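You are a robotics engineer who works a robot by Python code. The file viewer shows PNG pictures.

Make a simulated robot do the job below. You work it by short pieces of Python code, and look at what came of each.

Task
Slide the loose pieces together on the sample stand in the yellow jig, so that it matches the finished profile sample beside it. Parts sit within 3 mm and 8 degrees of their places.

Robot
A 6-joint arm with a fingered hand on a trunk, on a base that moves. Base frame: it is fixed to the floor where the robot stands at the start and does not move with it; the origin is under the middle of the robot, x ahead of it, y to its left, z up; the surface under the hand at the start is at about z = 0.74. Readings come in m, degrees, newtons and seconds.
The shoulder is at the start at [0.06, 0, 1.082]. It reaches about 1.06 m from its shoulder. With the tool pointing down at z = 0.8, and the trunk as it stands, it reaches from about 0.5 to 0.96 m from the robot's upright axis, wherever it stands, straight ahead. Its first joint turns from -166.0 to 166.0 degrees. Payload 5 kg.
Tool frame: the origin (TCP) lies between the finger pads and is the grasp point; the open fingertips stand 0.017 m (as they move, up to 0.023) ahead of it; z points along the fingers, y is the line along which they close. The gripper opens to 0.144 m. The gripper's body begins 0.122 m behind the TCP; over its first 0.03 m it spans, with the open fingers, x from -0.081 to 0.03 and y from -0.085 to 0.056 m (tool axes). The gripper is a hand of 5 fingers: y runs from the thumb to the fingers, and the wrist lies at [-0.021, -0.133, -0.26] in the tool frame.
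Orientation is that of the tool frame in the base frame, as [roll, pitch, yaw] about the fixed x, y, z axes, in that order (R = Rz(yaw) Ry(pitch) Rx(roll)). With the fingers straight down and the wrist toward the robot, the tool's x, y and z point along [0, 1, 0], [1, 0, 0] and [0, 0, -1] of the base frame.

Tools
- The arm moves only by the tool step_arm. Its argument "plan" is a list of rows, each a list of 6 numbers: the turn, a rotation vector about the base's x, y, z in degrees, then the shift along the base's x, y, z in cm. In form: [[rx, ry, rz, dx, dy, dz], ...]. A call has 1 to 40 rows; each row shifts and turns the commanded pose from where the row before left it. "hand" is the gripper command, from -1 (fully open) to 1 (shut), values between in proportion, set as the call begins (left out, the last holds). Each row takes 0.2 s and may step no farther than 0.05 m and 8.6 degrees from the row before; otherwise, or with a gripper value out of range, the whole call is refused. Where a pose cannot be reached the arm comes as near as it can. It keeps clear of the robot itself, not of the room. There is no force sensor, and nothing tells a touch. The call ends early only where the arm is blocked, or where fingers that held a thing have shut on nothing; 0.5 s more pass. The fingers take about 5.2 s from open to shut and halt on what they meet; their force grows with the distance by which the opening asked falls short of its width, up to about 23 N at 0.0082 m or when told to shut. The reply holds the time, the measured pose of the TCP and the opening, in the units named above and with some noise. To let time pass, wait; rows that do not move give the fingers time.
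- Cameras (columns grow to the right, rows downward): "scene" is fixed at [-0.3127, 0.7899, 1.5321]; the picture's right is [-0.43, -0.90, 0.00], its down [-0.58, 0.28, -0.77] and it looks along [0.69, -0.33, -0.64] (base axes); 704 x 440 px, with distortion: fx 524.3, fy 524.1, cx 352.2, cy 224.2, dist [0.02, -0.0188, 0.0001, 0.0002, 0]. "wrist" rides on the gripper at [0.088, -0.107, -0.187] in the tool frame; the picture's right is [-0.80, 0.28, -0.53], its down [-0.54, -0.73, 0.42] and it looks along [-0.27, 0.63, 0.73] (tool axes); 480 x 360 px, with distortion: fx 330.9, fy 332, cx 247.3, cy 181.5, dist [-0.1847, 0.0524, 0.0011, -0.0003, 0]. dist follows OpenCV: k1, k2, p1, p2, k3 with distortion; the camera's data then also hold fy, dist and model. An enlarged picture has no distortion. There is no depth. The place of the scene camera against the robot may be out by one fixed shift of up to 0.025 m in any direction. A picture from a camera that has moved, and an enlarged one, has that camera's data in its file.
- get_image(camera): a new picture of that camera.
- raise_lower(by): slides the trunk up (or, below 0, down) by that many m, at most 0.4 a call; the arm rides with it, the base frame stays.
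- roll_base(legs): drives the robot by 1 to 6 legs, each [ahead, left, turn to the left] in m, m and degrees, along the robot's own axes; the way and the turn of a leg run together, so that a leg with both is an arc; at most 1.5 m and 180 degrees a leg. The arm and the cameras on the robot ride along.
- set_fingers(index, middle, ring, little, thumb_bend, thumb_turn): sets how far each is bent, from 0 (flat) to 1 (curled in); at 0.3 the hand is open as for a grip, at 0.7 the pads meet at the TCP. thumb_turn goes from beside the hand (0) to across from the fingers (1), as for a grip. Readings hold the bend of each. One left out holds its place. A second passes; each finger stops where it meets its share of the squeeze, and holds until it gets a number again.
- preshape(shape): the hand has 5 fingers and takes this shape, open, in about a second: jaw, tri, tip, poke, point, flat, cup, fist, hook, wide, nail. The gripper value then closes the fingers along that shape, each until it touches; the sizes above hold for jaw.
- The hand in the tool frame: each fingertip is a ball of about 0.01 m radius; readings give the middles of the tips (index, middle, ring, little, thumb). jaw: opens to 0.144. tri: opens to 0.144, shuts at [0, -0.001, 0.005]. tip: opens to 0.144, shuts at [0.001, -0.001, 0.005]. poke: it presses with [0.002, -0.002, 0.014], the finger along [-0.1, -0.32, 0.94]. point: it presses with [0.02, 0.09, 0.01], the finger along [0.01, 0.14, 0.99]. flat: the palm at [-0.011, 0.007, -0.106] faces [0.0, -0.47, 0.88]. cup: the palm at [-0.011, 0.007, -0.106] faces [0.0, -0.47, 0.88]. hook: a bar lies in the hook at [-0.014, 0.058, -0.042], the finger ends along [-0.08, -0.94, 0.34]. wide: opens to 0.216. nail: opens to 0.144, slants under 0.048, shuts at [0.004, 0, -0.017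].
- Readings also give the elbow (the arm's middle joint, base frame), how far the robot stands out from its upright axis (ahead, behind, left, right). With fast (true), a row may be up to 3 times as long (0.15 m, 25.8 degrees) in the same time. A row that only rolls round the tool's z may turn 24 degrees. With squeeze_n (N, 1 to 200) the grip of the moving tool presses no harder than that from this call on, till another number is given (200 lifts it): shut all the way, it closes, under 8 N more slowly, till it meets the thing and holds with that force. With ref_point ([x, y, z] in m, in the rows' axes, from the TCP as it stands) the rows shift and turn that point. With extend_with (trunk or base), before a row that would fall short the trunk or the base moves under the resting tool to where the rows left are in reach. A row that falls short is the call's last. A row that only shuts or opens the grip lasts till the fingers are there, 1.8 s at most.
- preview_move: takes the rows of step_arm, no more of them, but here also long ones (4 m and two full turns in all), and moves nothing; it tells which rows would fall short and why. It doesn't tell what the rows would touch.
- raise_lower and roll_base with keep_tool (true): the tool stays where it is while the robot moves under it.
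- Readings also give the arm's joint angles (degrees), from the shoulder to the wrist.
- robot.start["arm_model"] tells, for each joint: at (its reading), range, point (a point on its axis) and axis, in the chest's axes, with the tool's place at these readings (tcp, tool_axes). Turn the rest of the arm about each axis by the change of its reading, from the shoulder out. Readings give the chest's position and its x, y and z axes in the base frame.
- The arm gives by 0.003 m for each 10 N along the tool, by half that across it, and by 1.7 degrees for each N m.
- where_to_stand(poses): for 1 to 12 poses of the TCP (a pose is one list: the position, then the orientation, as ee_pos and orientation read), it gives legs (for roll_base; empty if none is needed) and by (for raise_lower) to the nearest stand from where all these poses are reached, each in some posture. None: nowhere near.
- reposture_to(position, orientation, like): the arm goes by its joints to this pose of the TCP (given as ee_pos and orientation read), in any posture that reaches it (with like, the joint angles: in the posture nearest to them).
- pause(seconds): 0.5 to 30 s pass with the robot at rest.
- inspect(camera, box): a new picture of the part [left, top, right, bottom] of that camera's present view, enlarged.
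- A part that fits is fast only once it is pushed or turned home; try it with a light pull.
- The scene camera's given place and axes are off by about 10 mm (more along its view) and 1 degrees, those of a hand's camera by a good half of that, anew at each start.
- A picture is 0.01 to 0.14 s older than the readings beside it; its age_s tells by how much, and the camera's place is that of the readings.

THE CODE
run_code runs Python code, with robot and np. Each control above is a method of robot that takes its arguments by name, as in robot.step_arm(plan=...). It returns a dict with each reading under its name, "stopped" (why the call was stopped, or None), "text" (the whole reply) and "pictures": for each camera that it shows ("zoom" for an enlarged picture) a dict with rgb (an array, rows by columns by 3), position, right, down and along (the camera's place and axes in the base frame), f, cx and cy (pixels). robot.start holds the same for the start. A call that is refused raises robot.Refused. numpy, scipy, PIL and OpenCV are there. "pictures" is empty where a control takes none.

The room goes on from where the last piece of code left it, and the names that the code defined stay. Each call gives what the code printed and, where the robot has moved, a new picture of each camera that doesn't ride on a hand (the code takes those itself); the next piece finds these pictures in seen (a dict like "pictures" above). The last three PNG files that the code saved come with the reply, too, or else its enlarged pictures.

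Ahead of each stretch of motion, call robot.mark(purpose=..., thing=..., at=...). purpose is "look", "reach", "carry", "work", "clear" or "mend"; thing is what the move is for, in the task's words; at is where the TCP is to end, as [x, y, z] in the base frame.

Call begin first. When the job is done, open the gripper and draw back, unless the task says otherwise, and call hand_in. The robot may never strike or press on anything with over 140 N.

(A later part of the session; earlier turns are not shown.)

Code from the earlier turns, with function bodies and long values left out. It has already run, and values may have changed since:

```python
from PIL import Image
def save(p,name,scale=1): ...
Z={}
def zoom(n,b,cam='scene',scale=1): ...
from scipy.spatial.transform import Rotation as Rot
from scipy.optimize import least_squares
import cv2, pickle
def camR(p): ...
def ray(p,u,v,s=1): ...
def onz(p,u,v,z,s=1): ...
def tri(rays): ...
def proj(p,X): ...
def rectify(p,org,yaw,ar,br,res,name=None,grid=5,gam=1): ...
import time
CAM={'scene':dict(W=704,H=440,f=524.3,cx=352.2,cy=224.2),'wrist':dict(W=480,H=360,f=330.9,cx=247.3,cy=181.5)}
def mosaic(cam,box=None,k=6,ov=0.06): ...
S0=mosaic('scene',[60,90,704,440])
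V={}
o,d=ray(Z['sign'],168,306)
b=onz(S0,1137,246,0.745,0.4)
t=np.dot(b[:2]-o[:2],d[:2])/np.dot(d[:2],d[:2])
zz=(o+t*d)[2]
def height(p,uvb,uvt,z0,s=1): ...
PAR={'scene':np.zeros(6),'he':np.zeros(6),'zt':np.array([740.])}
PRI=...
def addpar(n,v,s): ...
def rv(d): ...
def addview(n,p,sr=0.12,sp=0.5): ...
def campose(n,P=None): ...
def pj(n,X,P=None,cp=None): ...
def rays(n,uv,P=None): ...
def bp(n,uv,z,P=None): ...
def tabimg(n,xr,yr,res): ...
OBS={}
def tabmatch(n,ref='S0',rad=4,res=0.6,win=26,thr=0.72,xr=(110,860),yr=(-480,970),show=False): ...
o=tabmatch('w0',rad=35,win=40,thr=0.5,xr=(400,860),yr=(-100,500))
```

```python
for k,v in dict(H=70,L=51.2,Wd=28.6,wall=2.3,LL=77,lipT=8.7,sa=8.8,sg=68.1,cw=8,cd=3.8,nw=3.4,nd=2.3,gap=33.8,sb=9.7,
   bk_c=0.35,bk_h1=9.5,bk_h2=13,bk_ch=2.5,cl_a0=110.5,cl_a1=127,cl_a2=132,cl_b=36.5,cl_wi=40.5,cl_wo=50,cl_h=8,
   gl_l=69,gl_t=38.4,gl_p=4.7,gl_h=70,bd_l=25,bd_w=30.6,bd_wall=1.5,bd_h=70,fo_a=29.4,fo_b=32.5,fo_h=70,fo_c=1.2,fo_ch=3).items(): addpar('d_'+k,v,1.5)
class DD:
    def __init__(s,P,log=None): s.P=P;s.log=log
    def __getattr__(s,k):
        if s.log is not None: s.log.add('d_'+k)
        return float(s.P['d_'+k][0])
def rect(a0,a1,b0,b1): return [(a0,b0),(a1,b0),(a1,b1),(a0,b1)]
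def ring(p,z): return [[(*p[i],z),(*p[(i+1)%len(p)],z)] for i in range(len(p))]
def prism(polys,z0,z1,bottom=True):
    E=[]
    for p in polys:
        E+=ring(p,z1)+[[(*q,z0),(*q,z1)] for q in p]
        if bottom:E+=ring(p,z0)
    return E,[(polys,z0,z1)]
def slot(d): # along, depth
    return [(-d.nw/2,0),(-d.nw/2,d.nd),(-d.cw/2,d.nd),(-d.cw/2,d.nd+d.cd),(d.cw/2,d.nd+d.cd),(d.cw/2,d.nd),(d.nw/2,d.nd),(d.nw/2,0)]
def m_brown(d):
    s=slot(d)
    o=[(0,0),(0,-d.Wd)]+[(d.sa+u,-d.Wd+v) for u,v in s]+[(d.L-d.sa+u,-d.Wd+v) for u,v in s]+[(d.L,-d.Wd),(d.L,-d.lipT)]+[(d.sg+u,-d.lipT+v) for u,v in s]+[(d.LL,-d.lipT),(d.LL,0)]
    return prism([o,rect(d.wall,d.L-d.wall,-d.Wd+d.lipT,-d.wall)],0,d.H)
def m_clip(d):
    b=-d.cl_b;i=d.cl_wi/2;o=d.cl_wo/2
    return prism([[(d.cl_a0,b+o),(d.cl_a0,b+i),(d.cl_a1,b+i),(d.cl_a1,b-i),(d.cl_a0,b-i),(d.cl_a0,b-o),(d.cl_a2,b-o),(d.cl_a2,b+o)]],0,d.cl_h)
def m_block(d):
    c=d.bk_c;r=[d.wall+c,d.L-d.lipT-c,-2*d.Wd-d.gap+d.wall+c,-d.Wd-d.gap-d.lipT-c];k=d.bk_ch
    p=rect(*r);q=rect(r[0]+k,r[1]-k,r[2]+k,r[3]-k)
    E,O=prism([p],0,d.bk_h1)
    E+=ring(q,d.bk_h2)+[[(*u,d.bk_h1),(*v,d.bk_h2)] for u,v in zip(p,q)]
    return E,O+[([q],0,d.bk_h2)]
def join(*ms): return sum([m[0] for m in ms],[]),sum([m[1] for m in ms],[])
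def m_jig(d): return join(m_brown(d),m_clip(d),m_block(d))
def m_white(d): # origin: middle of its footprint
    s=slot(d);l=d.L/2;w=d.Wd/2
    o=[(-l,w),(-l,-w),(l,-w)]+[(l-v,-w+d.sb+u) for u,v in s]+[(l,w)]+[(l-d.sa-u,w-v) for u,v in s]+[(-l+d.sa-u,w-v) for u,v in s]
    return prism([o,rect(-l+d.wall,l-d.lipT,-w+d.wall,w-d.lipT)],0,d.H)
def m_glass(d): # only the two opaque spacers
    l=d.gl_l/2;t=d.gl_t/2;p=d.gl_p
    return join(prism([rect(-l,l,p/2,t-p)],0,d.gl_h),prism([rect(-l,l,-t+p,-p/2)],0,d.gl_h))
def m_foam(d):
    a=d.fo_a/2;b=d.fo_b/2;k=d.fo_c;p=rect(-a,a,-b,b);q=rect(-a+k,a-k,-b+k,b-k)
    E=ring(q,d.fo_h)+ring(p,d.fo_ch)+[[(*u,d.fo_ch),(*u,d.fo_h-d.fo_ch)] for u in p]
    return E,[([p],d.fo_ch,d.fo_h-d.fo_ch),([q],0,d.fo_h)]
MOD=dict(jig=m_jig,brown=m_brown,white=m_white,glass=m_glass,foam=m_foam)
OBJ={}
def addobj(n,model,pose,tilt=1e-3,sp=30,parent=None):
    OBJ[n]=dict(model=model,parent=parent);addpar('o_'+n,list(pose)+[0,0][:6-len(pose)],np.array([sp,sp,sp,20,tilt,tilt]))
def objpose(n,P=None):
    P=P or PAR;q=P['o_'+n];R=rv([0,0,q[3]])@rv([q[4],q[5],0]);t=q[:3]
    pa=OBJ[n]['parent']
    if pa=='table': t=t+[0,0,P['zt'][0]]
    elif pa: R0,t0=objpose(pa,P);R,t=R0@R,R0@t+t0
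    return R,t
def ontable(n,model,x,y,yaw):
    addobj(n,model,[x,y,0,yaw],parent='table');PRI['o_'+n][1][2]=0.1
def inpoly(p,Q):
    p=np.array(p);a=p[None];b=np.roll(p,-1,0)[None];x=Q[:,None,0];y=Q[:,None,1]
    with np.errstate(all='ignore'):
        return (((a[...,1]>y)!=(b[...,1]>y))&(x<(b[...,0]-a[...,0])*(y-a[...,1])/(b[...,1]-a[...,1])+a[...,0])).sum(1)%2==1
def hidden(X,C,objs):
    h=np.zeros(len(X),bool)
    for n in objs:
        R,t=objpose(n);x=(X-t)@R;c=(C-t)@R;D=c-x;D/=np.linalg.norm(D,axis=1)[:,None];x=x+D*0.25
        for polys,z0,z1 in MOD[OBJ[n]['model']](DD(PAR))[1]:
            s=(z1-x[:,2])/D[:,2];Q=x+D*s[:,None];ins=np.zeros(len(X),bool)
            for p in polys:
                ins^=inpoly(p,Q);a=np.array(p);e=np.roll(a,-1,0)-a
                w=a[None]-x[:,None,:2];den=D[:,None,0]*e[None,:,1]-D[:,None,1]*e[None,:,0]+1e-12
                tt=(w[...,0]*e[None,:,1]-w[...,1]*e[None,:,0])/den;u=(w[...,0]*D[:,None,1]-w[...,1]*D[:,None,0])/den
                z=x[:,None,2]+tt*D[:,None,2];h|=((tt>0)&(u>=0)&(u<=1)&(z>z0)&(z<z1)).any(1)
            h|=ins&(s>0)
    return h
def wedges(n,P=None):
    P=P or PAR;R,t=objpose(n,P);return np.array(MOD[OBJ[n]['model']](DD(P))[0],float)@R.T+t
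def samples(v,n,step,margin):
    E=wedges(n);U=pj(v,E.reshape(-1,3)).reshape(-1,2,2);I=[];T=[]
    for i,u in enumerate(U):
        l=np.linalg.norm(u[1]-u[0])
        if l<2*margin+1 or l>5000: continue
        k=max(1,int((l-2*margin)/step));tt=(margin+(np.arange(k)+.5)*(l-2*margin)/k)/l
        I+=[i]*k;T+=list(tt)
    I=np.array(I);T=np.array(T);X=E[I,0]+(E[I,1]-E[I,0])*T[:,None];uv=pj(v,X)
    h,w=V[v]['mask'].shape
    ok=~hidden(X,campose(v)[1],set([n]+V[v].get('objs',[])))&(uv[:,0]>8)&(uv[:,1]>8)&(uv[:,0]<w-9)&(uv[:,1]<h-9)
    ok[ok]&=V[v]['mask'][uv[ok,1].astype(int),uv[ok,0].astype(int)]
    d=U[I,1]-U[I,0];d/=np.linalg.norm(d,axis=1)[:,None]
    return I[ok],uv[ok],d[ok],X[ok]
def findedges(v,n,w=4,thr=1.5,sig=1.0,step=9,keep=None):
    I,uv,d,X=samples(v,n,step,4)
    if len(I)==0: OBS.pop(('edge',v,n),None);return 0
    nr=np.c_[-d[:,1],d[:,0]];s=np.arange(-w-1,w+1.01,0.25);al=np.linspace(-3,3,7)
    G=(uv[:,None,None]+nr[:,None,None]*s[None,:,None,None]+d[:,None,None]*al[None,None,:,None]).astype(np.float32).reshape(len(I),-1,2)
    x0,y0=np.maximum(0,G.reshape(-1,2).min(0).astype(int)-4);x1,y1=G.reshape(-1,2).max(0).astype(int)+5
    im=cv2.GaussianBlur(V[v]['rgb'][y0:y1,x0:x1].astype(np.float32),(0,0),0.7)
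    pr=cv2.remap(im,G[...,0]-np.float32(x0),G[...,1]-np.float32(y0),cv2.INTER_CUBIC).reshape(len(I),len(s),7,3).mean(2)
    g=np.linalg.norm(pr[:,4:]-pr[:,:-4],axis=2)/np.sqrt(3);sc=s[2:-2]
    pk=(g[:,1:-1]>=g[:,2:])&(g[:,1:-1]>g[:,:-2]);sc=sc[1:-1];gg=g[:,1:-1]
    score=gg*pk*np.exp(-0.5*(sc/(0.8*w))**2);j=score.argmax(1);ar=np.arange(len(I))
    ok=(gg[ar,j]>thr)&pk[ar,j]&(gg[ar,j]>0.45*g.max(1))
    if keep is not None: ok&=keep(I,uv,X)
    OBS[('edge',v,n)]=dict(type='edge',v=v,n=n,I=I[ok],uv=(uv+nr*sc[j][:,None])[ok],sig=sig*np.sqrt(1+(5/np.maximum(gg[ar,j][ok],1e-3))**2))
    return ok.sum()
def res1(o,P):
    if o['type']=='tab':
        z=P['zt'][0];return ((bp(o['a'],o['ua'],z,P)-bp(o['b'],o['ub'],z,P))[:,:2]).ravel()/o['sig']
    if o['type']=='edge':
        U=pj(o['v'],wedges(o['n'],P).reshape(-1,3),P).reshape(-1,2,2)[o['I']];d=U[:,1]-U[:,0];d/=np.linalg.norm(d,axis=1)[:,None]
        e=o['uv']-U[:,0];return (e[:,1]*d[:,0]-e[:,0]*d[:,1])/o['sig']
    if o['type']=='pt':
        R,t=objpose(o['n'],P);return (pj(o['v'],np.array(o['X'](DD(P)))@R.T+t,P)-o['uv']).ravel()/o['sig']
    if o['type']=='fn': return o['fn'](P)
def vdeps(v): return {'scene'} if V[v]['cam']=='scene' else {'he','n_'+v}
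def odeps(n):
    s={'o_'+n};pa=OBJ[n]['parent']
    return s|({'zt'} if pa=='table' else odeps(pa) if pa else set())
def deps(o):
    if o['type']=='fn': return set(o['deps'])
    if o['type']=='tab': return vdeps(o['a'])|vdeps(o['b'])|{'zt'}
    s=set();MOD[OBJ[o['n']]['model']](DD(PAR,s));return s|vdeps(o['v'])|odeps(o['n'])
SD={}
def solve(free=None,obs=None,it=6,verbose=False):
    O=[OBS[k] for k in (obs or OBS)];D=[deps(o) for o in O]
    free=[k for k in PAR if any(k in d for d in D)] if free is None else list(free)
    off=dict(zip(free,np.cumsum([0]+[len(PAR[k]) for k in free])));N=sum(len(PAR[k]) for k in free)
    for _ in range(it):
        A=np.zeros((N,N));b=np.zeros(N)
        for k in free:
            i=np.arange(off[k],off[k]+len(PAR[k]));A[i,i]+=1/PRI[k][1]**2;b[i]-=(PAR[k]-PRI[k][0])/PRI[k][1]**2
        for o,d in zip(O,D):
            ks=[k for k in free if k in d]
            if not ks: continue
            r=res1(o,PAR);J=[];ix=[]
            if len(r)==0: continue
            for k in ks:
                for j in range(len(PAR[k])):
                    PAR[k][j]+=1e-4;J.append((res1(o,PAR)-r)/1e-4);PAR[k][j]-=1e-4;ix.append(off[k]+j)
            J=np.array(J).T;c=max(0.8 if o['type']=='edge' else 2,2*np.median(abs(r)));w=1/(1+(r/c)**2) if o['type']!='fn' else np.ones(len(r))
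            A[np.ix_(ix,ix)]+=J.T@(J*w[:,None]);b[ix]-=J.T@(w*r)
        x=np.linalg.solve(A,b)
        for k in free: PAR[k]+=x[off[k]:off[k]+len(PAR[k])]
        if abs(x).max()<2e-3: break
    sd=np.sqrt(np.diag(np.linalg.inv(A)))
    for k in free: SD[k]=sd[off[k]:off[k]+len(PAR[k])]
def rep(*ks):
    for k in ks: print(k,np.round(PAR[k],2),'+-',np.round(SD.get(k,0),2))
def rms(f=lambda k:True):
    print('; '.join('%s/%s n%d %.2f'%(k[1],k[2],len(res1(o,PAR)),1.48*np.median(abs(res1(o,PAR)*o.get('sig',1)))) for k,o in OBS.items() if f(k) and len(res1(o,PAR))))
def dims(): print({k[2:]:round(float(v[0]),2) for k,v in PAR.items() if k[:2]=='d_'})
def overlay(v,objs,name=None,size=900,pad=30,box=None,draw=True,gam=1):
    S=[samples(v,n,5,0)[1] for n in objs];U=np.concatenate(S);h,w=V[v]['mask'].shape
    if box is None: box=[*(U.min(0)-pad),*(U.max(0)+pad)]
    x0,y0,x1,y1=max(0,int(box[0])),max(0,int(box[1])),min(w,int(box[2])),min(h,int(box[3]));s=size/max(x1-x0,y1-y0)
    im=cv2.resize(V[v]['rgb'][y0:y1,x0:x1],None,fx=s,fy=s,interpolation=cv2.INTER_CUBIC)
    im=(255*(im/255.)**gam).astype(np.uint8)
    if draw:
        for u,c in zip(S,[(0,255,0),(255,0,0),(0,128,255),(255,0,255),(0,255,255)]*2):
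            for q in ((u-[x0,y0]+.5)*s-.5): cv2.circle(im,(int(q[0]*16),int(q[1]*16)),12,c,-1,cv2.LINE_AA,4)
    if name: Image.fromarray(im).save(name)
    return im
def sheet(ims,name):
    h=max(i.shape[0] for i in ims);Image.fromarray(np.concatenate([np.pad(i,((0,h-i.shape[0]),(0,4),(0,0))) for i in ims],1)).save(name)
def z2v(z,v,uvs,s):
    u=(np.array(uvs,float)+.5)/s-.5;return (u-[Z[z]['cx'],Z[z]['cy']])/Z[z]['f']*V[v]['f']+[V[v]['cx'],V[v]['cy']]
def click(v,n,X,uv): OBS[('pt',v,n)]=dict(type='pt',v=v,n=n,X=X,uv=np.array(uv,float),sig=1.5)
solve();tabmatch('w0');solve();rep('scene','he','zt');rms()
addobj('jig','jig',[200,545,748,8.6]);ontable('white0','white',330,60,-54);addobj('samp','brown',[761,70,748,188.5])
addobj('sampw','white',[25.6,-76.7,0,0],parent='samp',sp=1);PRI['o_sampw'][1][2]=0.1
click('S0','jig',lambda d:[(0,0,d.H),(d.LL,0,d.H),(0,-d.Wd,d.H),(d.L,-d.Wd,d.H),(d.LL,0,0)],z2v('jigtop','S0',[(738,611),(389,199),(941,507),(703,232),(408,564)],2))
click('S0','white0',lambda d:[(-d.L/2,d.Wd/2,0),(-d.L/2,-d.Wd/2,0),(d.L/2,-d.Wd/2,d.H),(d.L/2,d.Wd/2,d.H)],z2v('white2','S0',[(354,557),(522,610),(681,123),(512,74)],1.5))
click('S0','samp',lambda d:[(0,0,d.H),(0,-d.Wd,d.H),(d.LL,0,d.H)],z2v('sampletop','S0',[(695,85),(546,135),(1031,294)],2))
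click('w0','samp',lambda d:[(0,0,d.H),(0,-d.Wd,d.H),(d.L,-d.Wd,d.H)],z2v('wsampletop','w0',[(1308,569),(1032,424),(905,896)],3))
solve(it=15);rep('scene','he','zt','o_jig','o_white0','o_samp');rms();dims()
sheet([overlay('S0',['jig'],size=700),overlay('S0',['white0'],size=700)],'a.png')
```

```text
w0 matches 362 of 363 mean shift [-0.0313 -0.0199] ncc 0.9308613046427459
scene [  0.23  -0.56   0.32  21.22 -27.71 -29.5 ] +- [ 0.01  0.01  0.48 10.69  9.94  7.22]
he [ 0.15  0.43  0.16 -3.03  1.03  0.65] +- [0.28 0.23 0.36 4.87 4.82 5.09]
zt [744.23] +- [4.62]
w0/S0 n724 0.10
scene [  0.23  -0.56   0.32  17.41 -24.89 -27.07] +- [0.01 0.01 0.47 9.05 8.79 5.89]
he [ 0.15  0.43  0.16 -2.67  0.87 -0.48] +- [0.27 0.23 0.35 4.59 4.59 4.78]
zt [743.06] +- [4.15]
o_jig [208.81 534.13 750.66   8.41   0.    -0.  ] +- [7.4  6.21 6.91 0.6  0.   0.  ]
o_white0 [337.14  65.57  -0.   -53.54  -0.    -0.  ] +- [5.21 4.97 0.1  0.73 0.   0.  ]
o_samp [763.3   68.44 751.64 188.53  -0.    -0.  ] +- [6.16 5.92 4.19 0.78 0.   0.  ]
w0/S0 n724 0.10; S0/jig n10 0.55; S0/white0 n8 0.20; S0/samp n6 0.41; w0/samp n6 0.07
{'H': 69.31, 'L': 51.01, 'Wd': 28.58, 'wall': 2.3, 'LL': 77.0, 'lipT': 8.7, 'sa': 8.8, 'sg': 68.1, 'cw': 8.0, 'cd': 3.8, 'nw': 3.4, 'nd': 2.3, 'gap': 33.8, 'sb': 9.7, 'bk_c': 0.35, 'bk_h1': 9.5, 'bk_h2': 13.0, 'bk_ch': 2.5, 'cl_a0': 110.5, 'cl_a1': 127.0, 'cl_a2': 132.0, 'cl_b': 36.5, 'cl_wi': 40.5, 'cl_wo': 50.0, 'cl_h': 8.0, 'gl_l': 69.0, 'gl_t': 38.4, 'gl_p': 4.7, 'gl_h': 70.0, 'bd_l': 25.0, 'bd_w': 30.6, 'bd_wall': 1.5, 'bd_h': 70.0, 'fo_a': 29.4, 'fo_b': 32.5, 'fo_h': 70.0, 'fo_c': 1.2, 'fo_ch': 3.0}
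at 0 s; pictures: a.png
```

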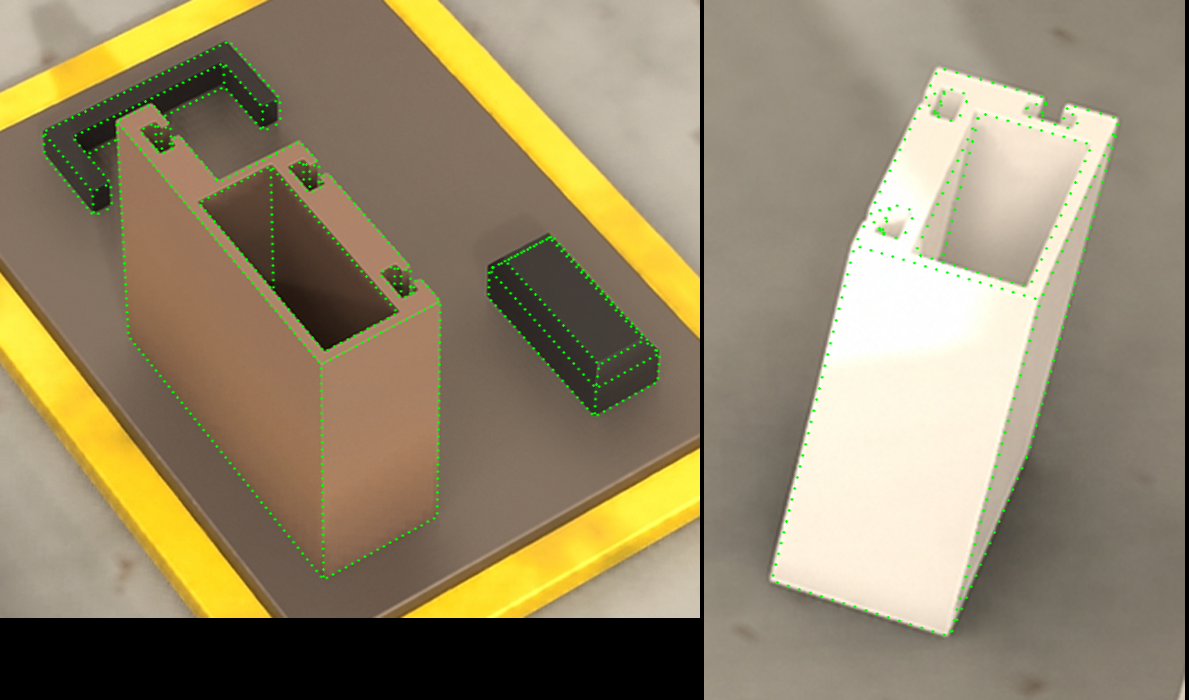

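```python
rd0=V['w0']['read']
p=mosaic('wrist',[0,40,330,360],k=6);p['read']=rd0
for k in [k for k in OBS if k[1]=='w0' or k[0]=='pt']: OBS.pop(k)
addview('w0',p);tabmatch('w0')
addobj('sampg','glass',[92,-36.4,0,0],parent='samp',sp=1);PRI['o_sampg'][1][2]=0.1
PAR['d_bk_h2'][0]=14.5;PRI['d_bk_h2'][0][0]=14.5
for w in(5,3,2):
    for v,n in [('S0','jig'),('S0','white0'),('S0','samp'),('w0','samp'),('S0','sampw'),('w0','sampw'),('S0','sampg'),('w0','sampg')]:
        V[v]['objs']=['samp','sampw','sampg']
        findedges(v,n,w,keep=(lambda I,uv,X:X[:,2]>818) if n in('samp',) else None)
    solve(it=4)
rep('scene','he','zt','o_jig','o_white0','o_samp','o_sampw','o_sampg');rms();dims()
def crop(v,box,size=700,gam=1):
    x0,y0,x1,y1=[int(b) for b in box];s=size/max(x1-x0,y1-y0)
    im=cv2.resize(V[v]['rgb'][y0:y1,x0:x1],None,fx=s,fy=s,interpolation=cv2.INTER_CUBIC)
    return (255*(im/255.)**gam).astype(np.uint8)
def zc(z,b,s,size=460,gam=1): return crop('S0',z2v(z,'S0',np.reshape(b,(2,2)),s).ravel(),size,gam)
sheet([zc('rack',[490,80,640,230],2),zc('rack',[640,510,780,650],2,gam=.6),zc('rack',[840,395,980,535],2,gam=.6)],'a.png')
sheet([zc('white1',[490,90,630,230],1.5,gam=3),zc('white1',[600,360,740,500],1.5,gam=3),zc('white1',[460,490,600,630],1.5)],'b.png')
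sheet([overlay('w0',['samp','sampw','sampg'],size=800),overlay('S0',['jig'],size=700)],'c.png')
```

```text
w0 matches 313 of 314 mean shift [0.2011 0.1333] ncc 0.9210113323153779
scene [  0.24  -0.54   0.31  17.75 -24.8  -26.68] +- [0.01 0.01 0.47 7.31 7.66 4.23]
he [ 0.15  0.4   0.18 -2.67  0.91 -0.37] +- [0.27 0.23 0.35 4.43 4.53 4.6 ]
zt [743.04] +- [3.73]
o_jig [207.69 534.85 752.59   8.34  -0.    -0.  ] +- [5.75 5.16 3.83 0.48 0.   0.  ]
o_white0 [337.41  65.77   0.01 -53.67  -0.     0.  ] +- [5.17 4.82 0.1  0.49 0.   0.  ]
o_samp [762.9   68.84 752.34 188.3   -0.     0.  ] +- [5.38 5.78 3.72 0.49 0.   0.  ]
o_sampw [ 25.93 -76.86  -0.01   0.04  -0.     0.  ] +- [0.19 0.32 0.09 0.14 0.   0.  ]
o_sampg [ 91.88 -36.34   0.06   0.13   0.     0.  ] +- [0.39 0.2  0.1  0.13 0.   0.  ]
w0/S0 n626 0.10; S0/jig n329 0.32; S0/white0 n127 0.36; S0/samp n55 0.03; w0/samp n110 0.36; S0/sampw n83 0.35; w0/sampw n180 0.34; S0/sampg n120 0.03; w0/sampg n216 0.38
{'H': 68.98, 'L': 51.49, 'Wd': 28.73, 'wall': 2.47, 'LL': 77.27, 'lipT': 8.43, 'sa': 8.9, 'sg': 68.31, 'cw': 7.95, 'cd': 3.81, 'nw': 4.25, 'nd': 2.05, 'gap': 33.59, 'sb': 9.89, 'bk_c': 0.49, 'bk_h1': 9.47, 'bk_h2': 13.81, 'bk_ch': 2.34, 'cl_a0': 110.92, 'cl_a1': 127.5, 'cl_a2': 132.49, 'cl_b': 36.41, 'cl_wi': 40.31, 'cl_wo': 49.27, 'cl_h': 7.52, 'gl_l': 68.56, 'gl_t': 39.18, 'gl_p': 5.33, 'gl_h': 68.27, 'bd_l': 25.0, 'bd_w': 30.6, 'bd_wall': 1.5, 'bd_h': 70.0, 'fo_a': 29.4, 'fo_b': 32.5, 'fo_h': 70.0, 'fo_c': 1.2, 'fo_ch': 3.0}
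at 0 s; pictures: a.png, b.png, c.png
```

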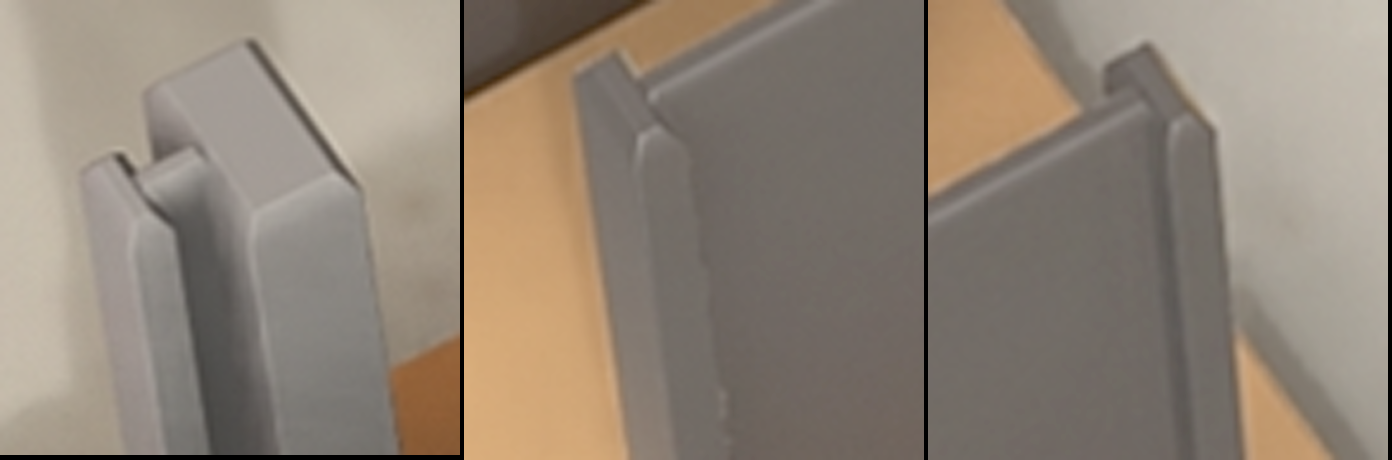

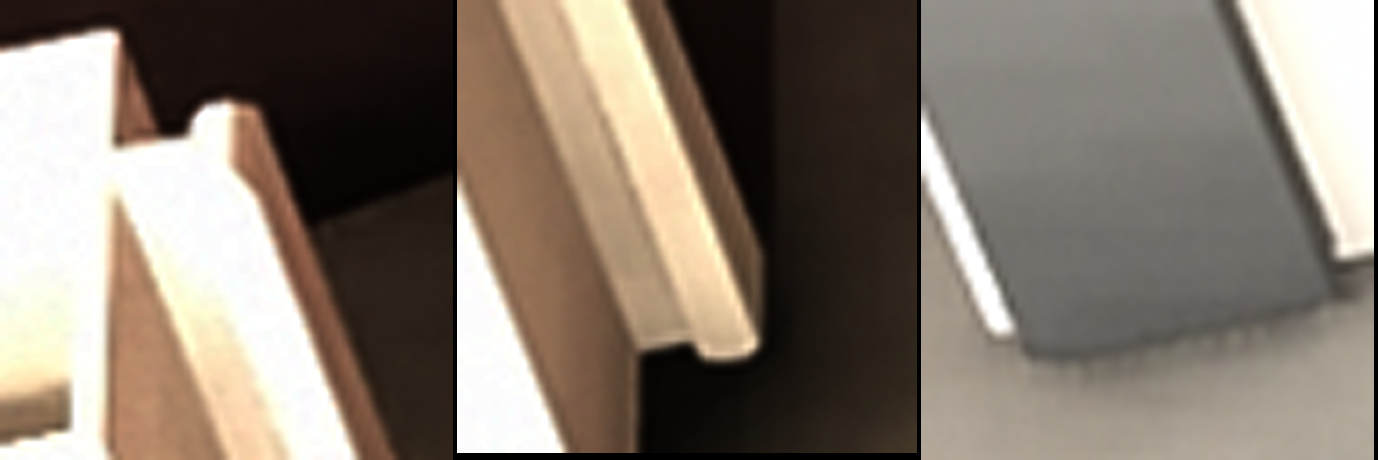

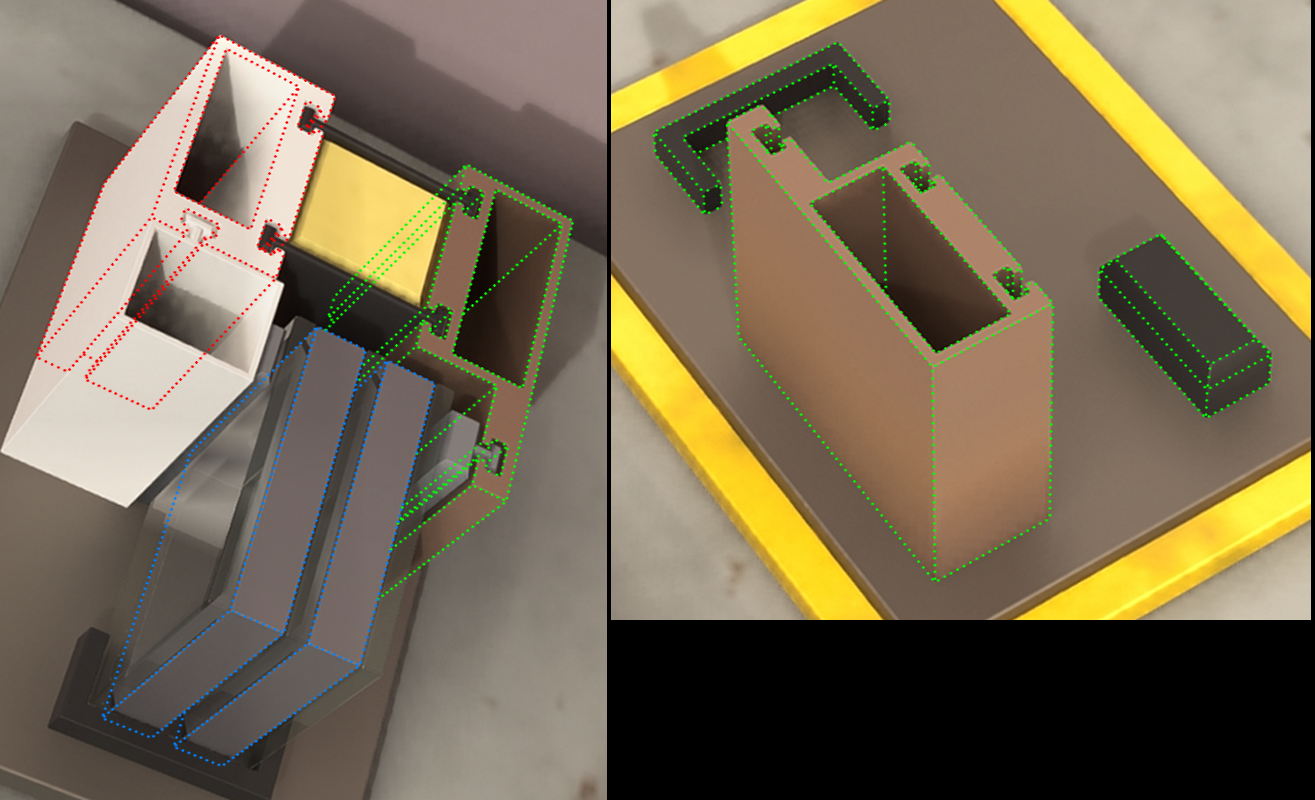

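```python
for k,(v,s) in dict(nw=(3.5,.03),nd=(2.2,.05),st_l=(44.4,.7),ht=(2.6,.15),hw=(6.7,.2),tw=(2.2,.1),ck=(.65,.1),ch=(1.6,.3),st_h=(69,.5),ga_a=(14,.7),ga_b0=(4.7,.3),ga_b1=(12.6,.5),bd_h=(69,.5),fo_h=(69,1),
    bd_rb=(9.8,.3),bd_r=(4.7,.3),bd_la0=(-2.8,.5),bd_la1=(11.4,.5),bd_lt=(3.8,.5)).items(): addpar('d_'+k,v,s)
def cbox(r,H,k,c,kb=None):
    kb=k if kb is None else kb
    p=rect(*r);q=rect(r[0]+k,r[1]-k,r[2]+kb,r[3]-kb)
    return ring(q,H)+ring(p,c)+[[(*u,c),(*u,H-c)] for u in p],[([p],c,H-c),([q],0,H)]
def m_strip(d):
    l=d.st_l/2;h=d.hw/2;a=(d.st_h,d.ck,d.ch)
    return join(cbox([-h,h,l-d.ht,l],*a),cbox([-h,h,-l,-l+d.ht],*a),cbox([-d.tw/2,d.tw/2,-l+d.ht,l-d.ht],*a,kb=0))
def m_gasket(d):
    h=d.hw/2;a=(d.st_h,d.ck,d.ch)
    return join(cbox([-h,h,-d.ht/2,d.ht/2],*a),cbox([-d.tw/2,d.tw/2,-d.ga_b0,-d.ht/2],*a,kb=0),cbox([-d.ga_a/2,d.ga_a/2,-d.ga_b1,-d.ga_b0],*a))
def m_bead(d):
    l=d.bd_l/2;w=d.bd_w/2;t=d.bd_wall;b=-w+d.bd_rb;a=-l-d.bd_r
    return join(prism([rect(-l,l,-w,w),rect(-l+t,l-t,-w+t,w-t)],0,d.bd_h),cbox([a-d.ht/2,a+d.ht/2,b-d.hw/2,b+d.hw/2],d.bd_h,d.ck,d.ch),
        cbox([a+d.ht/2,-l,b-d.tw/2,b+d.tw/2],d.bd_h,0,d.ch,kb=d.ck),cbox([d.bd_la0,d.bd_la1,w,w+d.bd_lt],d.bd_h,d.ck,d.ch))
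MOD.update(strip=m_strip,gasket=m_gasket,bead=m_bead)
zT=PAR['zt'][0]
def top(z,uvs,s,h=69): return bp('S0',z2v(z,'S0',uvs,s),zT+h)
def az(v): return np.degrees(np.arctan2(v[1],v[0]))
q=top('white1',[(350,131),(526,97),(520,222),(341,261)],1.5);ontable('bead0','bead',*q.mean(0)[:2],az(q[0]+q[3]-q[1]-q[2]))
q=top('glass',[(337,249),(546,50),(680,95),(476,298)],1.5);ontable('glass0','glass',*q.mean(0)[:2],az(q[1]+q[2]-q[0]-q[3]))
q=top('foam',[(360,210),(489,175),(598,248),(476,274)],1.5);print(np.linalg.norm(q-np.roll(q,-1,0),axis=1));ontable('foam0','foam',*q.mean(0)[:2],az(q[0]+q[1]-q[2]-q[3]))
for n,m,ps in [('sampb','bead',[64.6,-75.8,0,0]),('samps1','strip',[8.9,-45.5,0,0]),('samps2','strip',[42.6,-45.5,0,0]),('sampk','gasket',[68.3,-4.4,0,0]),('sampf','foam',[25.7,-45.5,0,0])]:
    addobj(n,m,ps,parent='samp',sp=0.3);PRI['o_'+n][1][2:4]=0.1
SAMP=['samp','sampw','sampg','sampb','samps1','samps2','sampk','sampf']
V['S0']['objs']=SAMP;V['w0']['objs']=SAMP
for w in(4,2.5,2):
    for v,n in [('S0',n) for n in SAMP+['jig','white0','bead0','glass0','foam0']]+[('w0',n) for n in SAMP]: findedges(v,n,w)
    solve(it=3)
rep('scene','zt','o_jig',*['o_'+n for n in SAMP+['white0','bead0','glass0','foam0']]);dims()
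sheet([overlay('S0',[n],size=520) for n in('bead0','glass0','foam0')],'a.png')
overlay('w0',SAMP,'b.png',size=1100)
for h in (69,72,75):
    q=top('rack',[(686,536),(909,419),(565,352),(781,242),(530,141)],2,h);print(h,q,np.linalg.norm(q[0]-q[1]))
print(top('rack',[(688,712),(715,750),(952,616),(570,528),(594,565),(825,439),(527,302)],2,19))
```

```text
[31.4782 27.1702 27.5904 25.3958]
scene [  0.25  -0.53   0.31  18.39 -25.38 -27.15] +- [0.01 0.01 0.46 6.59 7.22 3.77]
zt [743.27] +- [3.64]
o_jig [207.87 534.56 752.74   8.35  -0.    -0.  ] +- [5.45 4.87 3.75 0.46 0.   0.  ]
o_samp [762.57  69.05 752.43 188.32  -0.     0.  ] +- [5.03 5.51 3.63 0.47 0.   0.  ]
o_sampw [ 25.9  -76.78   0.01   0.02  -0.     0.  ] +- [0.13 0.16 0.08 0.12 0.   0.  ]
o_sampg [ 91.9  -36.38   0.02   0.12   0.     0.  ] +- [0.2  0.12 0.09 0.1  0.   0.  ]
o_sampb [ 64.61 -75.77   0.01   0.01   0.     0.  ] +- [0.16 0.16 0.09 0.09 0.   0.  ]
o_samps1 [  8.68 -45.27   0.02   0.01  -0.    -0.  ] +- [0.17 0.22 0.1  0.1  0.   0.  ]
o_samps2 [ 42.24 -45.35   0.01   0.01  -0.    -0.  ] +- [0.15 0.24 0.1  0.1  0.   0.  ]
o_sampk [68.33 -4.46 -0.02  0.01  0.   -0.  ] +- [0.19 0.18 0.1  0.1  0.   0.  ]
o_sampf [ 26.   -45.88  -0.02   0.01   0.     0.  ] +- [0.18 0.12 0.1  0.1  0.   0.  ]
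o_white0 [337.41  66.     0.   -53.67  -0.     0.  ] +- [4.99 4.62 0.1  0.47 0.   0.  ]
o_bead0 [618.11 877.62  -0.    82.98  -0.     0.  ] +- [7.09 5.14 0.1  0.51 0.   0.  ]
o_glass0 [596.98 430.36   0.01 -54.4   -0.     0.  ] +- [5.09 4.92 0.1  0.47 0.   0.  ]
o_foam0 [ 382.73 -296.98   -0.     -4.48    0.      0.  ] +- [6.41 4.75 0.1  0.56 0.   0.  ]
{'H': 68.97, 'L': 51.44, 'Wd': 28.7, 'wall': 2.46, 'LL': 77.13, 'lipT': 8.44, 'sa': 8.88, 'sg': 68.23, 'cw': 7.93, 'cd': 3.68, 'nw': 3.5, 'nd': 2.19, 'gap': 33.56, 'sb': 9.91, 'bk_c': 0.48, 'bk_h1': 9.49, 'bk_h2': 13.82, 'bk_ch': 2.34, 'cl_a0': 110.85, 'cl_a1': 127.43, 'cl_a2': 132.41, 'cl_b': 36.41, 'cl_wi': 40.28, 'cl_wo': 49.22, 'cl_h': 7.48, 'gl_l': 68.45, 'gl_t': 39.05, 'gl_p': 5.25, 'gl_h': 68.44, 'bd_l': 25.49, 'bd_w': 30.73, 'bd_wall': 1.51, 'bd_h': 69.08, 'fo_a': 29.79, 'fo_b': 31.89, 'fo_h': 68.22, 'fo_c': 0.53, 'fo_ch': 1.03, 'st_l': 44.94, 'ht': 2.71, 'hw': 6.77, 'tw': 2.04, 'ck': 0.96, 'ch': 1.36, 'st_h': 69.34, 'ga_a': 13.83, 'ga_b0': 4.8, 'ga_b1': 12.25, 'bd_rb': 10.12, 'bd_r': 4.57, 'bd_la0': -3.12, 'bd_la1': 10.62, 'bd_lt': 3.95}
69 [[184.65   655.2831 812.0397]
 [190.3401 613.1764 812.0397]
 [228.6346 661.5149 812.0397]
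 [234.6183 619.672  812.0397]
 [275.0512 652.412  812.0397]] 42.48949472454402
72 [[182.5763 655.7561 815.0397]
 [188.2418 613.8316 815.0397]
 [226.3705 661.9608 815.0397]
 [232.3282 620.2992 815.0397]
 [272.5861 652.8973 815.0397]] 42.30553460032402
75 [[180.5026 656.2291 818.0397]
 [186.1435 614.4869 818.0397]
 [224.1063 662.4068 818.0397]
 [230.0382 620.9263 818.0397]
 [270.121  653.3827 818.0397]] 42.12157447610403
[[185.4636 659.1579 762.0397]
 [176.4977 657.4846 762.0397]
 [183.5994 610.7985 762.0397]
 [229.6967 665.5409 762.0397]
 [220.5392 664.1789 762.0397]
 [227.8307 617.6269 762.0397]
 [280.179  656.842  762.0397]]
at 0 s; pictures: a.png, b.png
```

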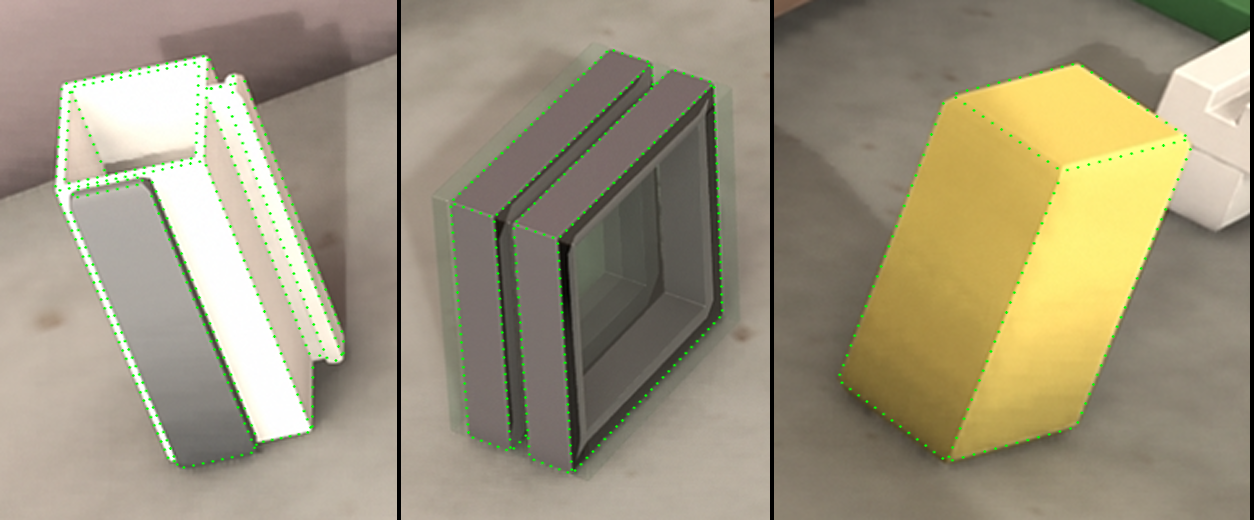

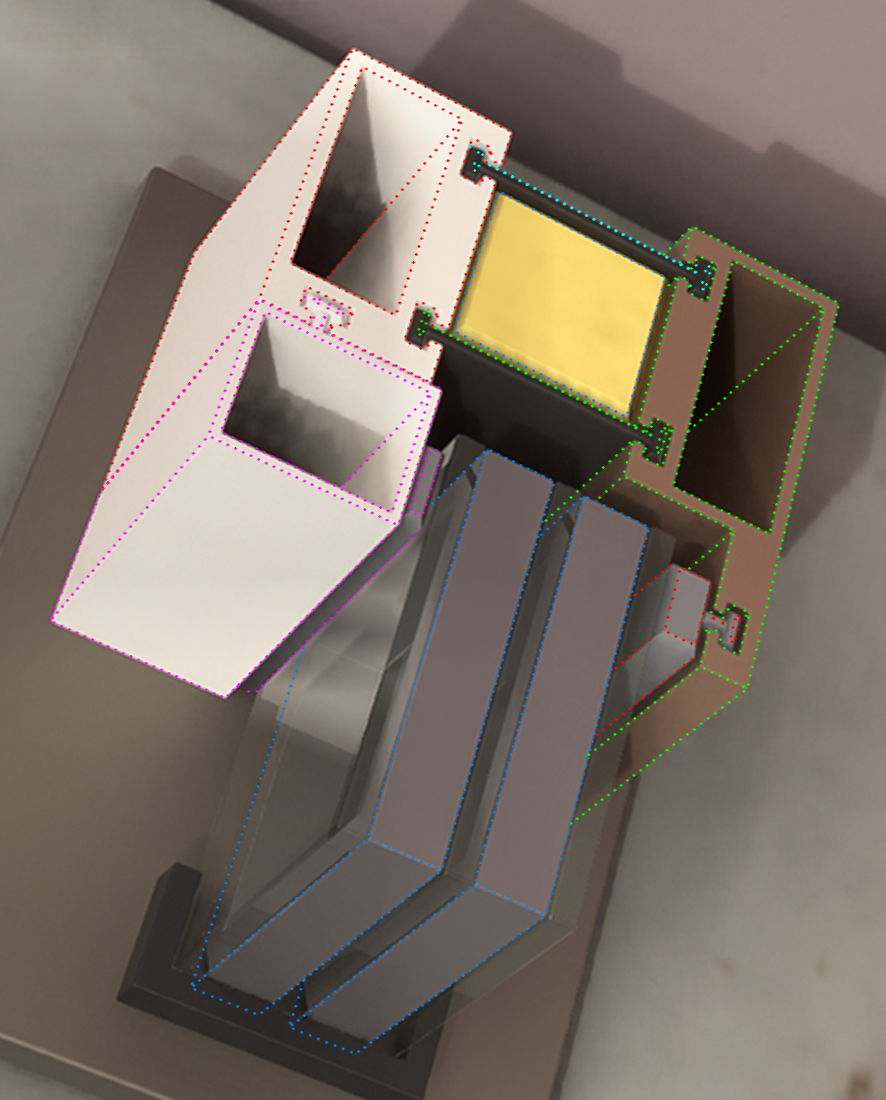

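```python
for n,m,ps in [('s1_0','strip',[185.5,634.7,3,8.3]),('s2_0','strip',[229.4,641.1,3,8.3]),('gask0','gasket',[272.6,652.9,3,8.3])]:
    addobj(n,m,ps,parent='table',tilt=0.3);PRI['o_'+n][1][2]=2
RACK=['s1_0','s2_0','gask0'];V['S0']['objs']=SAMP+RACK
for w in(4,2.5,2):
    for n in RACK: findedges('S0',n,w,keep=lambda I,uv,X:X[:,2]>PAR['zt'][0]+23)
    solve(['o_'+n for n in RACK])
rep(*['o_'+n for n in RACK]);overlay('S0',RACK,'a.png',size=800,gam=.7)
AM=robot.start['arm_model'];JI=[0,1,3,4,5,6]
def fk(q):
    R=np.eye(3);t=np.zeros(3);pts=[]
    for i,a in zip(JI,q):
        p=np.array(AM['point'][i]);pts.append(R@p+t);Ri=rv(np.array(AM['axis'][i])*(a-AM['at'][i]));t=R@(p-Ri@p)+t;R=R@Ri
    return R@np.array(AM['tool_axes']).T,R@np.array(AM['tcp'])+t,np.array(pts)
def Rtool(azy): return rv([0,0,azy])@np.array([[0,1,0],[1,0,0],[0,0,-1.]])
LIM=np.array([AM['range'][i] for i in JI]);Q0=np.array([AM['at'][i] for i in JI])
def ik(pos,R,base,q0=None,cz=1.082):
    B=rv([0,0,base[2]]);p=B.T@(np.array(pos)/1e3-[base[0],base[1],cz]);Rr=B.T@R
    def f(q):
        Rq,t,_=fk(q);return np.r_[(t-p)*1e3,Rot.from_matrix(Rq@Rr.T).as_rotvec()*300]
    s=least_squares(f,Q0 if q0 is None else q0,bounds=LIM.T);return s.x,np.linalg.norm(s.fun)
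def J2W(a,b,z=0): R,t=objpose('jig');return R@np.array([a,b,z])+t
poses=[('white',[337,66,800],36.3),('whiteP',J2W(25.7,-76.7,57),98.3),('s1',[185,635,805],98.3),('s1up',[185,635,900],98.3),('s1P',J2W(8.9,-45.5,135),98.3),('gask',[273,650,805],98.3),('foam',[383,-297,800],85.5),('foam2',[383,-297,800],-4.5),('foamP2',J2W(25.7,-45.5,80),8.3),('glass',[597,430,800],35.6),('beadP',J2W(64.6,-75.8,60),8.3),('beadP2',J2W(64.6,-75.8,60),-81.7),('bead',[618,878,800],83),('bead2',[618,878,800],-7)]
for base in [(-0.18,0,0),(-0.2,0.1,0),(-0.2,0.2,0),(-0.05,0.3,8)]:
    print(base)
    for n,p,a in poses:
        q,e=ik(p,Rtool(a),base);print('  ',n,np.round(q),round(e,1))
```

```text
o_s1_0 [186.46 634.46   1.32   8.77   0.04   0.02] +- [1.05 0.32 1.4  0.3  0.18 0.28]
o_s2_0 [231.27 640.94   0.71   8.45   0.13   0.  ] +- [1.15 0.31 1.42 0.33 0.18 0.28]
o_gask0 [273.79 652.95   1.76   9.24   0.03  -0.03] +- [1.62 0.35 1.9  0.87 0.18 0.28]
(-0.18, 0, 0)
   white [  5.  17. 136. -77. -27.  55.] 0.0
   whiteP [ -40.   34.  106.   50.   42. -119.] 0.0
   s1 [-56.  45.  86.  43.  36. -94.] 0.0
   s1up [-56.  37.  85.  31.  43. -83.] 0.0
   s1P [ -43.   26.  104.   40.   45. -105.] 0.0
   gask [-50.  55.  68.  32.  46. -91.] 0.0
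   foam [  40.   54.   70. -121.  -97.   73.] 0.0
   foam2 [ 40.  30. 115. -95. -24.  78.] 0.0
   foamP2 [-63.  29. 109. -71.  40.  94.] 0.0
   glass [-28.  61.  58.   3.  29. -22.] 0.0
   beadP [-57.  31. 109. -75.  35.  96.] 0.0
   beadP2 [-59.  58.  61. -59. 111. 110.] 0.0
   bead [-46.  88.  12.  24.  33. -62.] 221.0
   bead2 [-54.  88.  12. -54.  48.  68.] 227.3
(-0.2, 0.1, 0)
   white [ 19.  22. 129. -92. -35.  63.] 0.0
   whiteP [ -29.   29.  114. -107.  -47.   74.] 0.0
   s1 [ -48.   37.  101.   52.   37. -111.] 0.0
   s1up [-48.  27. 100.  38.  44. -98.] 0.0
   s1P [ -33.   20.  114.   40.   50. -118.] 0.0
   gask [ -43.   46.   84.   40.   45. -106.] 0.0
   foam [  45.   73.   34. -111. -121.   88.] 0.0
   foam2 [  46.   39.   98. -111.  -32.   94.] 0.0
   foamP2 [-55.  20. 123. -80.  31. 102.] 0.0
   glass [-20.  56.  66.  17.  27. -41.] 0.0
   beadP [-48.  24. 122. -87.  27. 106.] 0.0
   beadP2 [-52.  46.  82. -55.  96. 116.] 0.0
   bead [-41.  88.  12.  23.  41. -68.] 176.3
   bead2 [-50.  88.  12. -53.  51.  61.] 173.3
(-0.2, 0.2, 0)
   white [  31.   26.  121. -102.  -43.   67.] 0.0
   whiteP [ -18.   25.  121. -108.  -52.   66.] 0.0
   s1 [ -40.   29.  115.   57.   39. -126.] 0.0
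   s1up [ -40.   18.  114.   41.   46. -110.] 0.0
   s1P [ -22.   14.  122.   38.   56. -129.] 0.0
   gask [ -35.   38.   99.   45.   46. -119.] 0.0
   foam [  50.   85.   12. -106. -131.   95.] 43.2
   foam2 [ 53.  49.  79.  39.  42. -96.] 0.0
   foamP2 [-45.  11. 137. -94.  25. 113.] 0.0
   glass [ -12.   52.   75. -136.  -27.  133.] 0.0
   beadP [ -38.   16.  134. -107.   20.  122.] 0.0
   beadP2 [-46.  37. 100. -55.  84. 121.] 0.0
   bead [-36.  87.  12.  20.  50. -74.] 126.9
   bead2 [-46.  87.  12. -51.  57.  54.] 114.0
(-0.05, 0.3, 8)
   white [  63.   22.  128.   41.   55. -151.] 0.0
   whiteP [   3.    9.  147.   43.   53. -156.] 14.3
   s1 [ -35.    9.  147.   79.   35. -146.] 2.3
   s1up [ -35.   -8.  146.   50.   41. -115.] 0.0
   s1P [  -4.   -7.  147.   32.   61. -138.] 20.9
   gask [ -27.   17.  134.   65.   39. -141.] 0.0
   foam [  68.   70.   38.  -17.  109. -172.] 94.3
   foam2 [  77.   52.   73. -118.  -55.   99.] 0.0
   foamP2 [-48.  -0. 147. -67.  38.  88.] 86.0
   glass [  5.  31. 112. -97. -22.  82.] 0.0
   beadP [-33.   4. 147. -76.  24.  91.] 79.7
   beadP2 [-43.  16. 134. -50.  71. 136.] 0.0
   bead [ -27.   73.   35. -129.  -60.  131.] 0.0
   bead2 [-42.  68.  44. -56.  62.  60.] 0.0
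at 0 s; pictures: a.png
```

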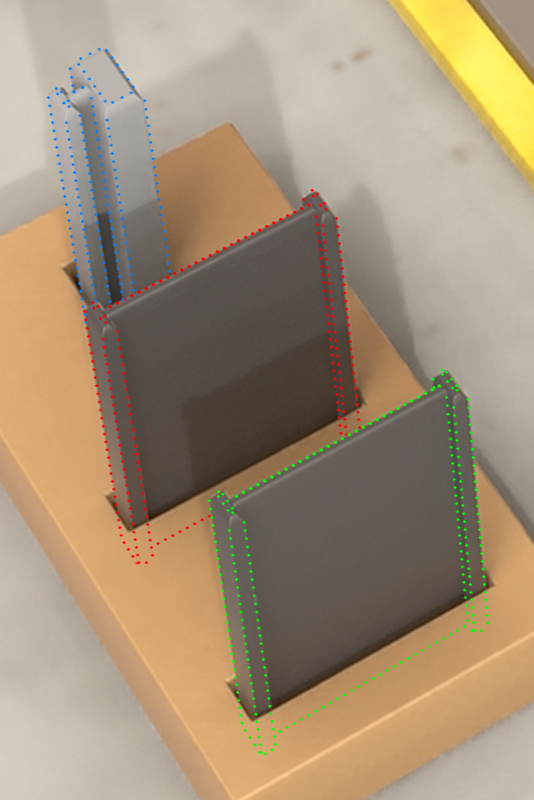

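```python
LOG=[]
def Rof(r): return Rot.from_euler('xyz',r['orientation'],degrees=True).as_matrix()
def note(r,pr=True):
    global RD
    RD={k:v for k,v in r.items() if k!='pictures'};LOG.append(RD)
    if pr or r['stopped']: print('t',r['time_s'],'pos',np.round(np.array(r['ee_pos'])*1e3,1),'ori',r['orientation'],'w',r['grip_width'],'q',r['joint angles'],'cz',r['chest position'][2],'stop',r['stopped'])
    return r
def wview(n,box=[0,40,340,360],objs=[],k=6):
    p=mosaic('wrist',box,k=k);p['read']=RD;p['objs']=list(objs);addview(n,p);return p
robot.mark(purpose='reach',thing='white shell',at=[0.337,0.066,0.805])
r=note(robot.roll_base(legs=[[-0.2,0,0]]));print(r['text'])
wview('w1');tabmatch('w1',rad=20,win=34,thr=.6,xr=(110,800),yr=(-200,600))
r=note(robot.preshape(shape='tri'));print(r['text'])
save(V['w1'],'a.png',0.35)
```

```text
t 1.9 pos [ 315.4   96.9 1038.1] ori [-180.0, 0.2, 89.9] w 0.1439 q [-13.2, -15.8, 0.0, 130.2, -24.9, 35.2, 15.4] cz 1.0809 stop None
time_s: 1.9
ee_pos: [0.3154, 0.0969, 1.0381]
orientation: [-180.0, 0.2, 89.9]
grip_width: 0.1439
shape: jaw
bend: [0.3, 0.3, 0.3, 0.3, 0.3, 0.97]
fingertips: [[0.0088, 0.0806, 0.005], [-0.0158, 0.0822, 0.0068], [-0.0387, 0.0828, -0.0001], [-0.0618, 0.0801, -0.0261], [-0.0002, -0.0834, 0.0029]]
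joint angles: [-13.2, -15.8, 0.0, 130.2, -24.9, 35.2, 15.4]
elbow: [-0.1984, -0.0134, 1.4307]
trunk travel left (down, up): [-0.491, 0.099]
robot x, y, heading: [-0.1984, -0.0023, -0.1]
stands out: [0.624, 0.319, 0.319, 0.319]
chest position: [-0.2004, -0.0003, 1.0809]
chest axes: [[1.0, -0.0016, -0.0003], [0.0016, 1.0, -0.0006], [0.0003, 0.0006, 1.0]]
w1 matches 236 of 236 mean shift [2.1787 1.6665] ncc 0.9012725754814633
t 2.8 pos [ 315.2   96.8 1038.2] ori [-180.0, 0.2, 89.9] w 0.1422 q [-13.3, -15.9, 0.0, 130.2, -25.0, 35.2, 15.5] cz 1.0809 stop None
time_s: 2.8
ee_pos: [0.3152, 0.0968, 1.0382]
orientation: [-180.0, 0.2, 89.9]
grip_width: 0.1422
shape: tri
bend: [0.31, 0.3, 0.94, 0.93, 0.31, 0.97]
fingertips: [[0.0118, 0.0815, 0.0057], [-0.0127, 0.082, 0.0063], [-0.0358, -0.0094, -0.0772], [-0.0522, -0.0143, -0.0797], [-0.0002, -0.0834, 0.0029]]
joint angles: [-13.3, -15.9, 0.0, 130.2, -25.0, 35.2, 15.5]
elbow: [-0.1984, -0.0134, 1.4307]
trunk travel left (down, up): [-0.491, 0.099]
robot x, y, heading: [-0.1985, -0.0023, -0.1]
stands out: [0.624, 0.319, 0.319, 0.319]
chest position: [-0.2004, -0.0003, 1.0809]
chest axes: [[1.0, -0.0017, -0.0003], [0.0017, 1.0, -0.0006], [0.0003, 0.0006, 1.0]]
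at 3 s; pictures: scene, a.png
```

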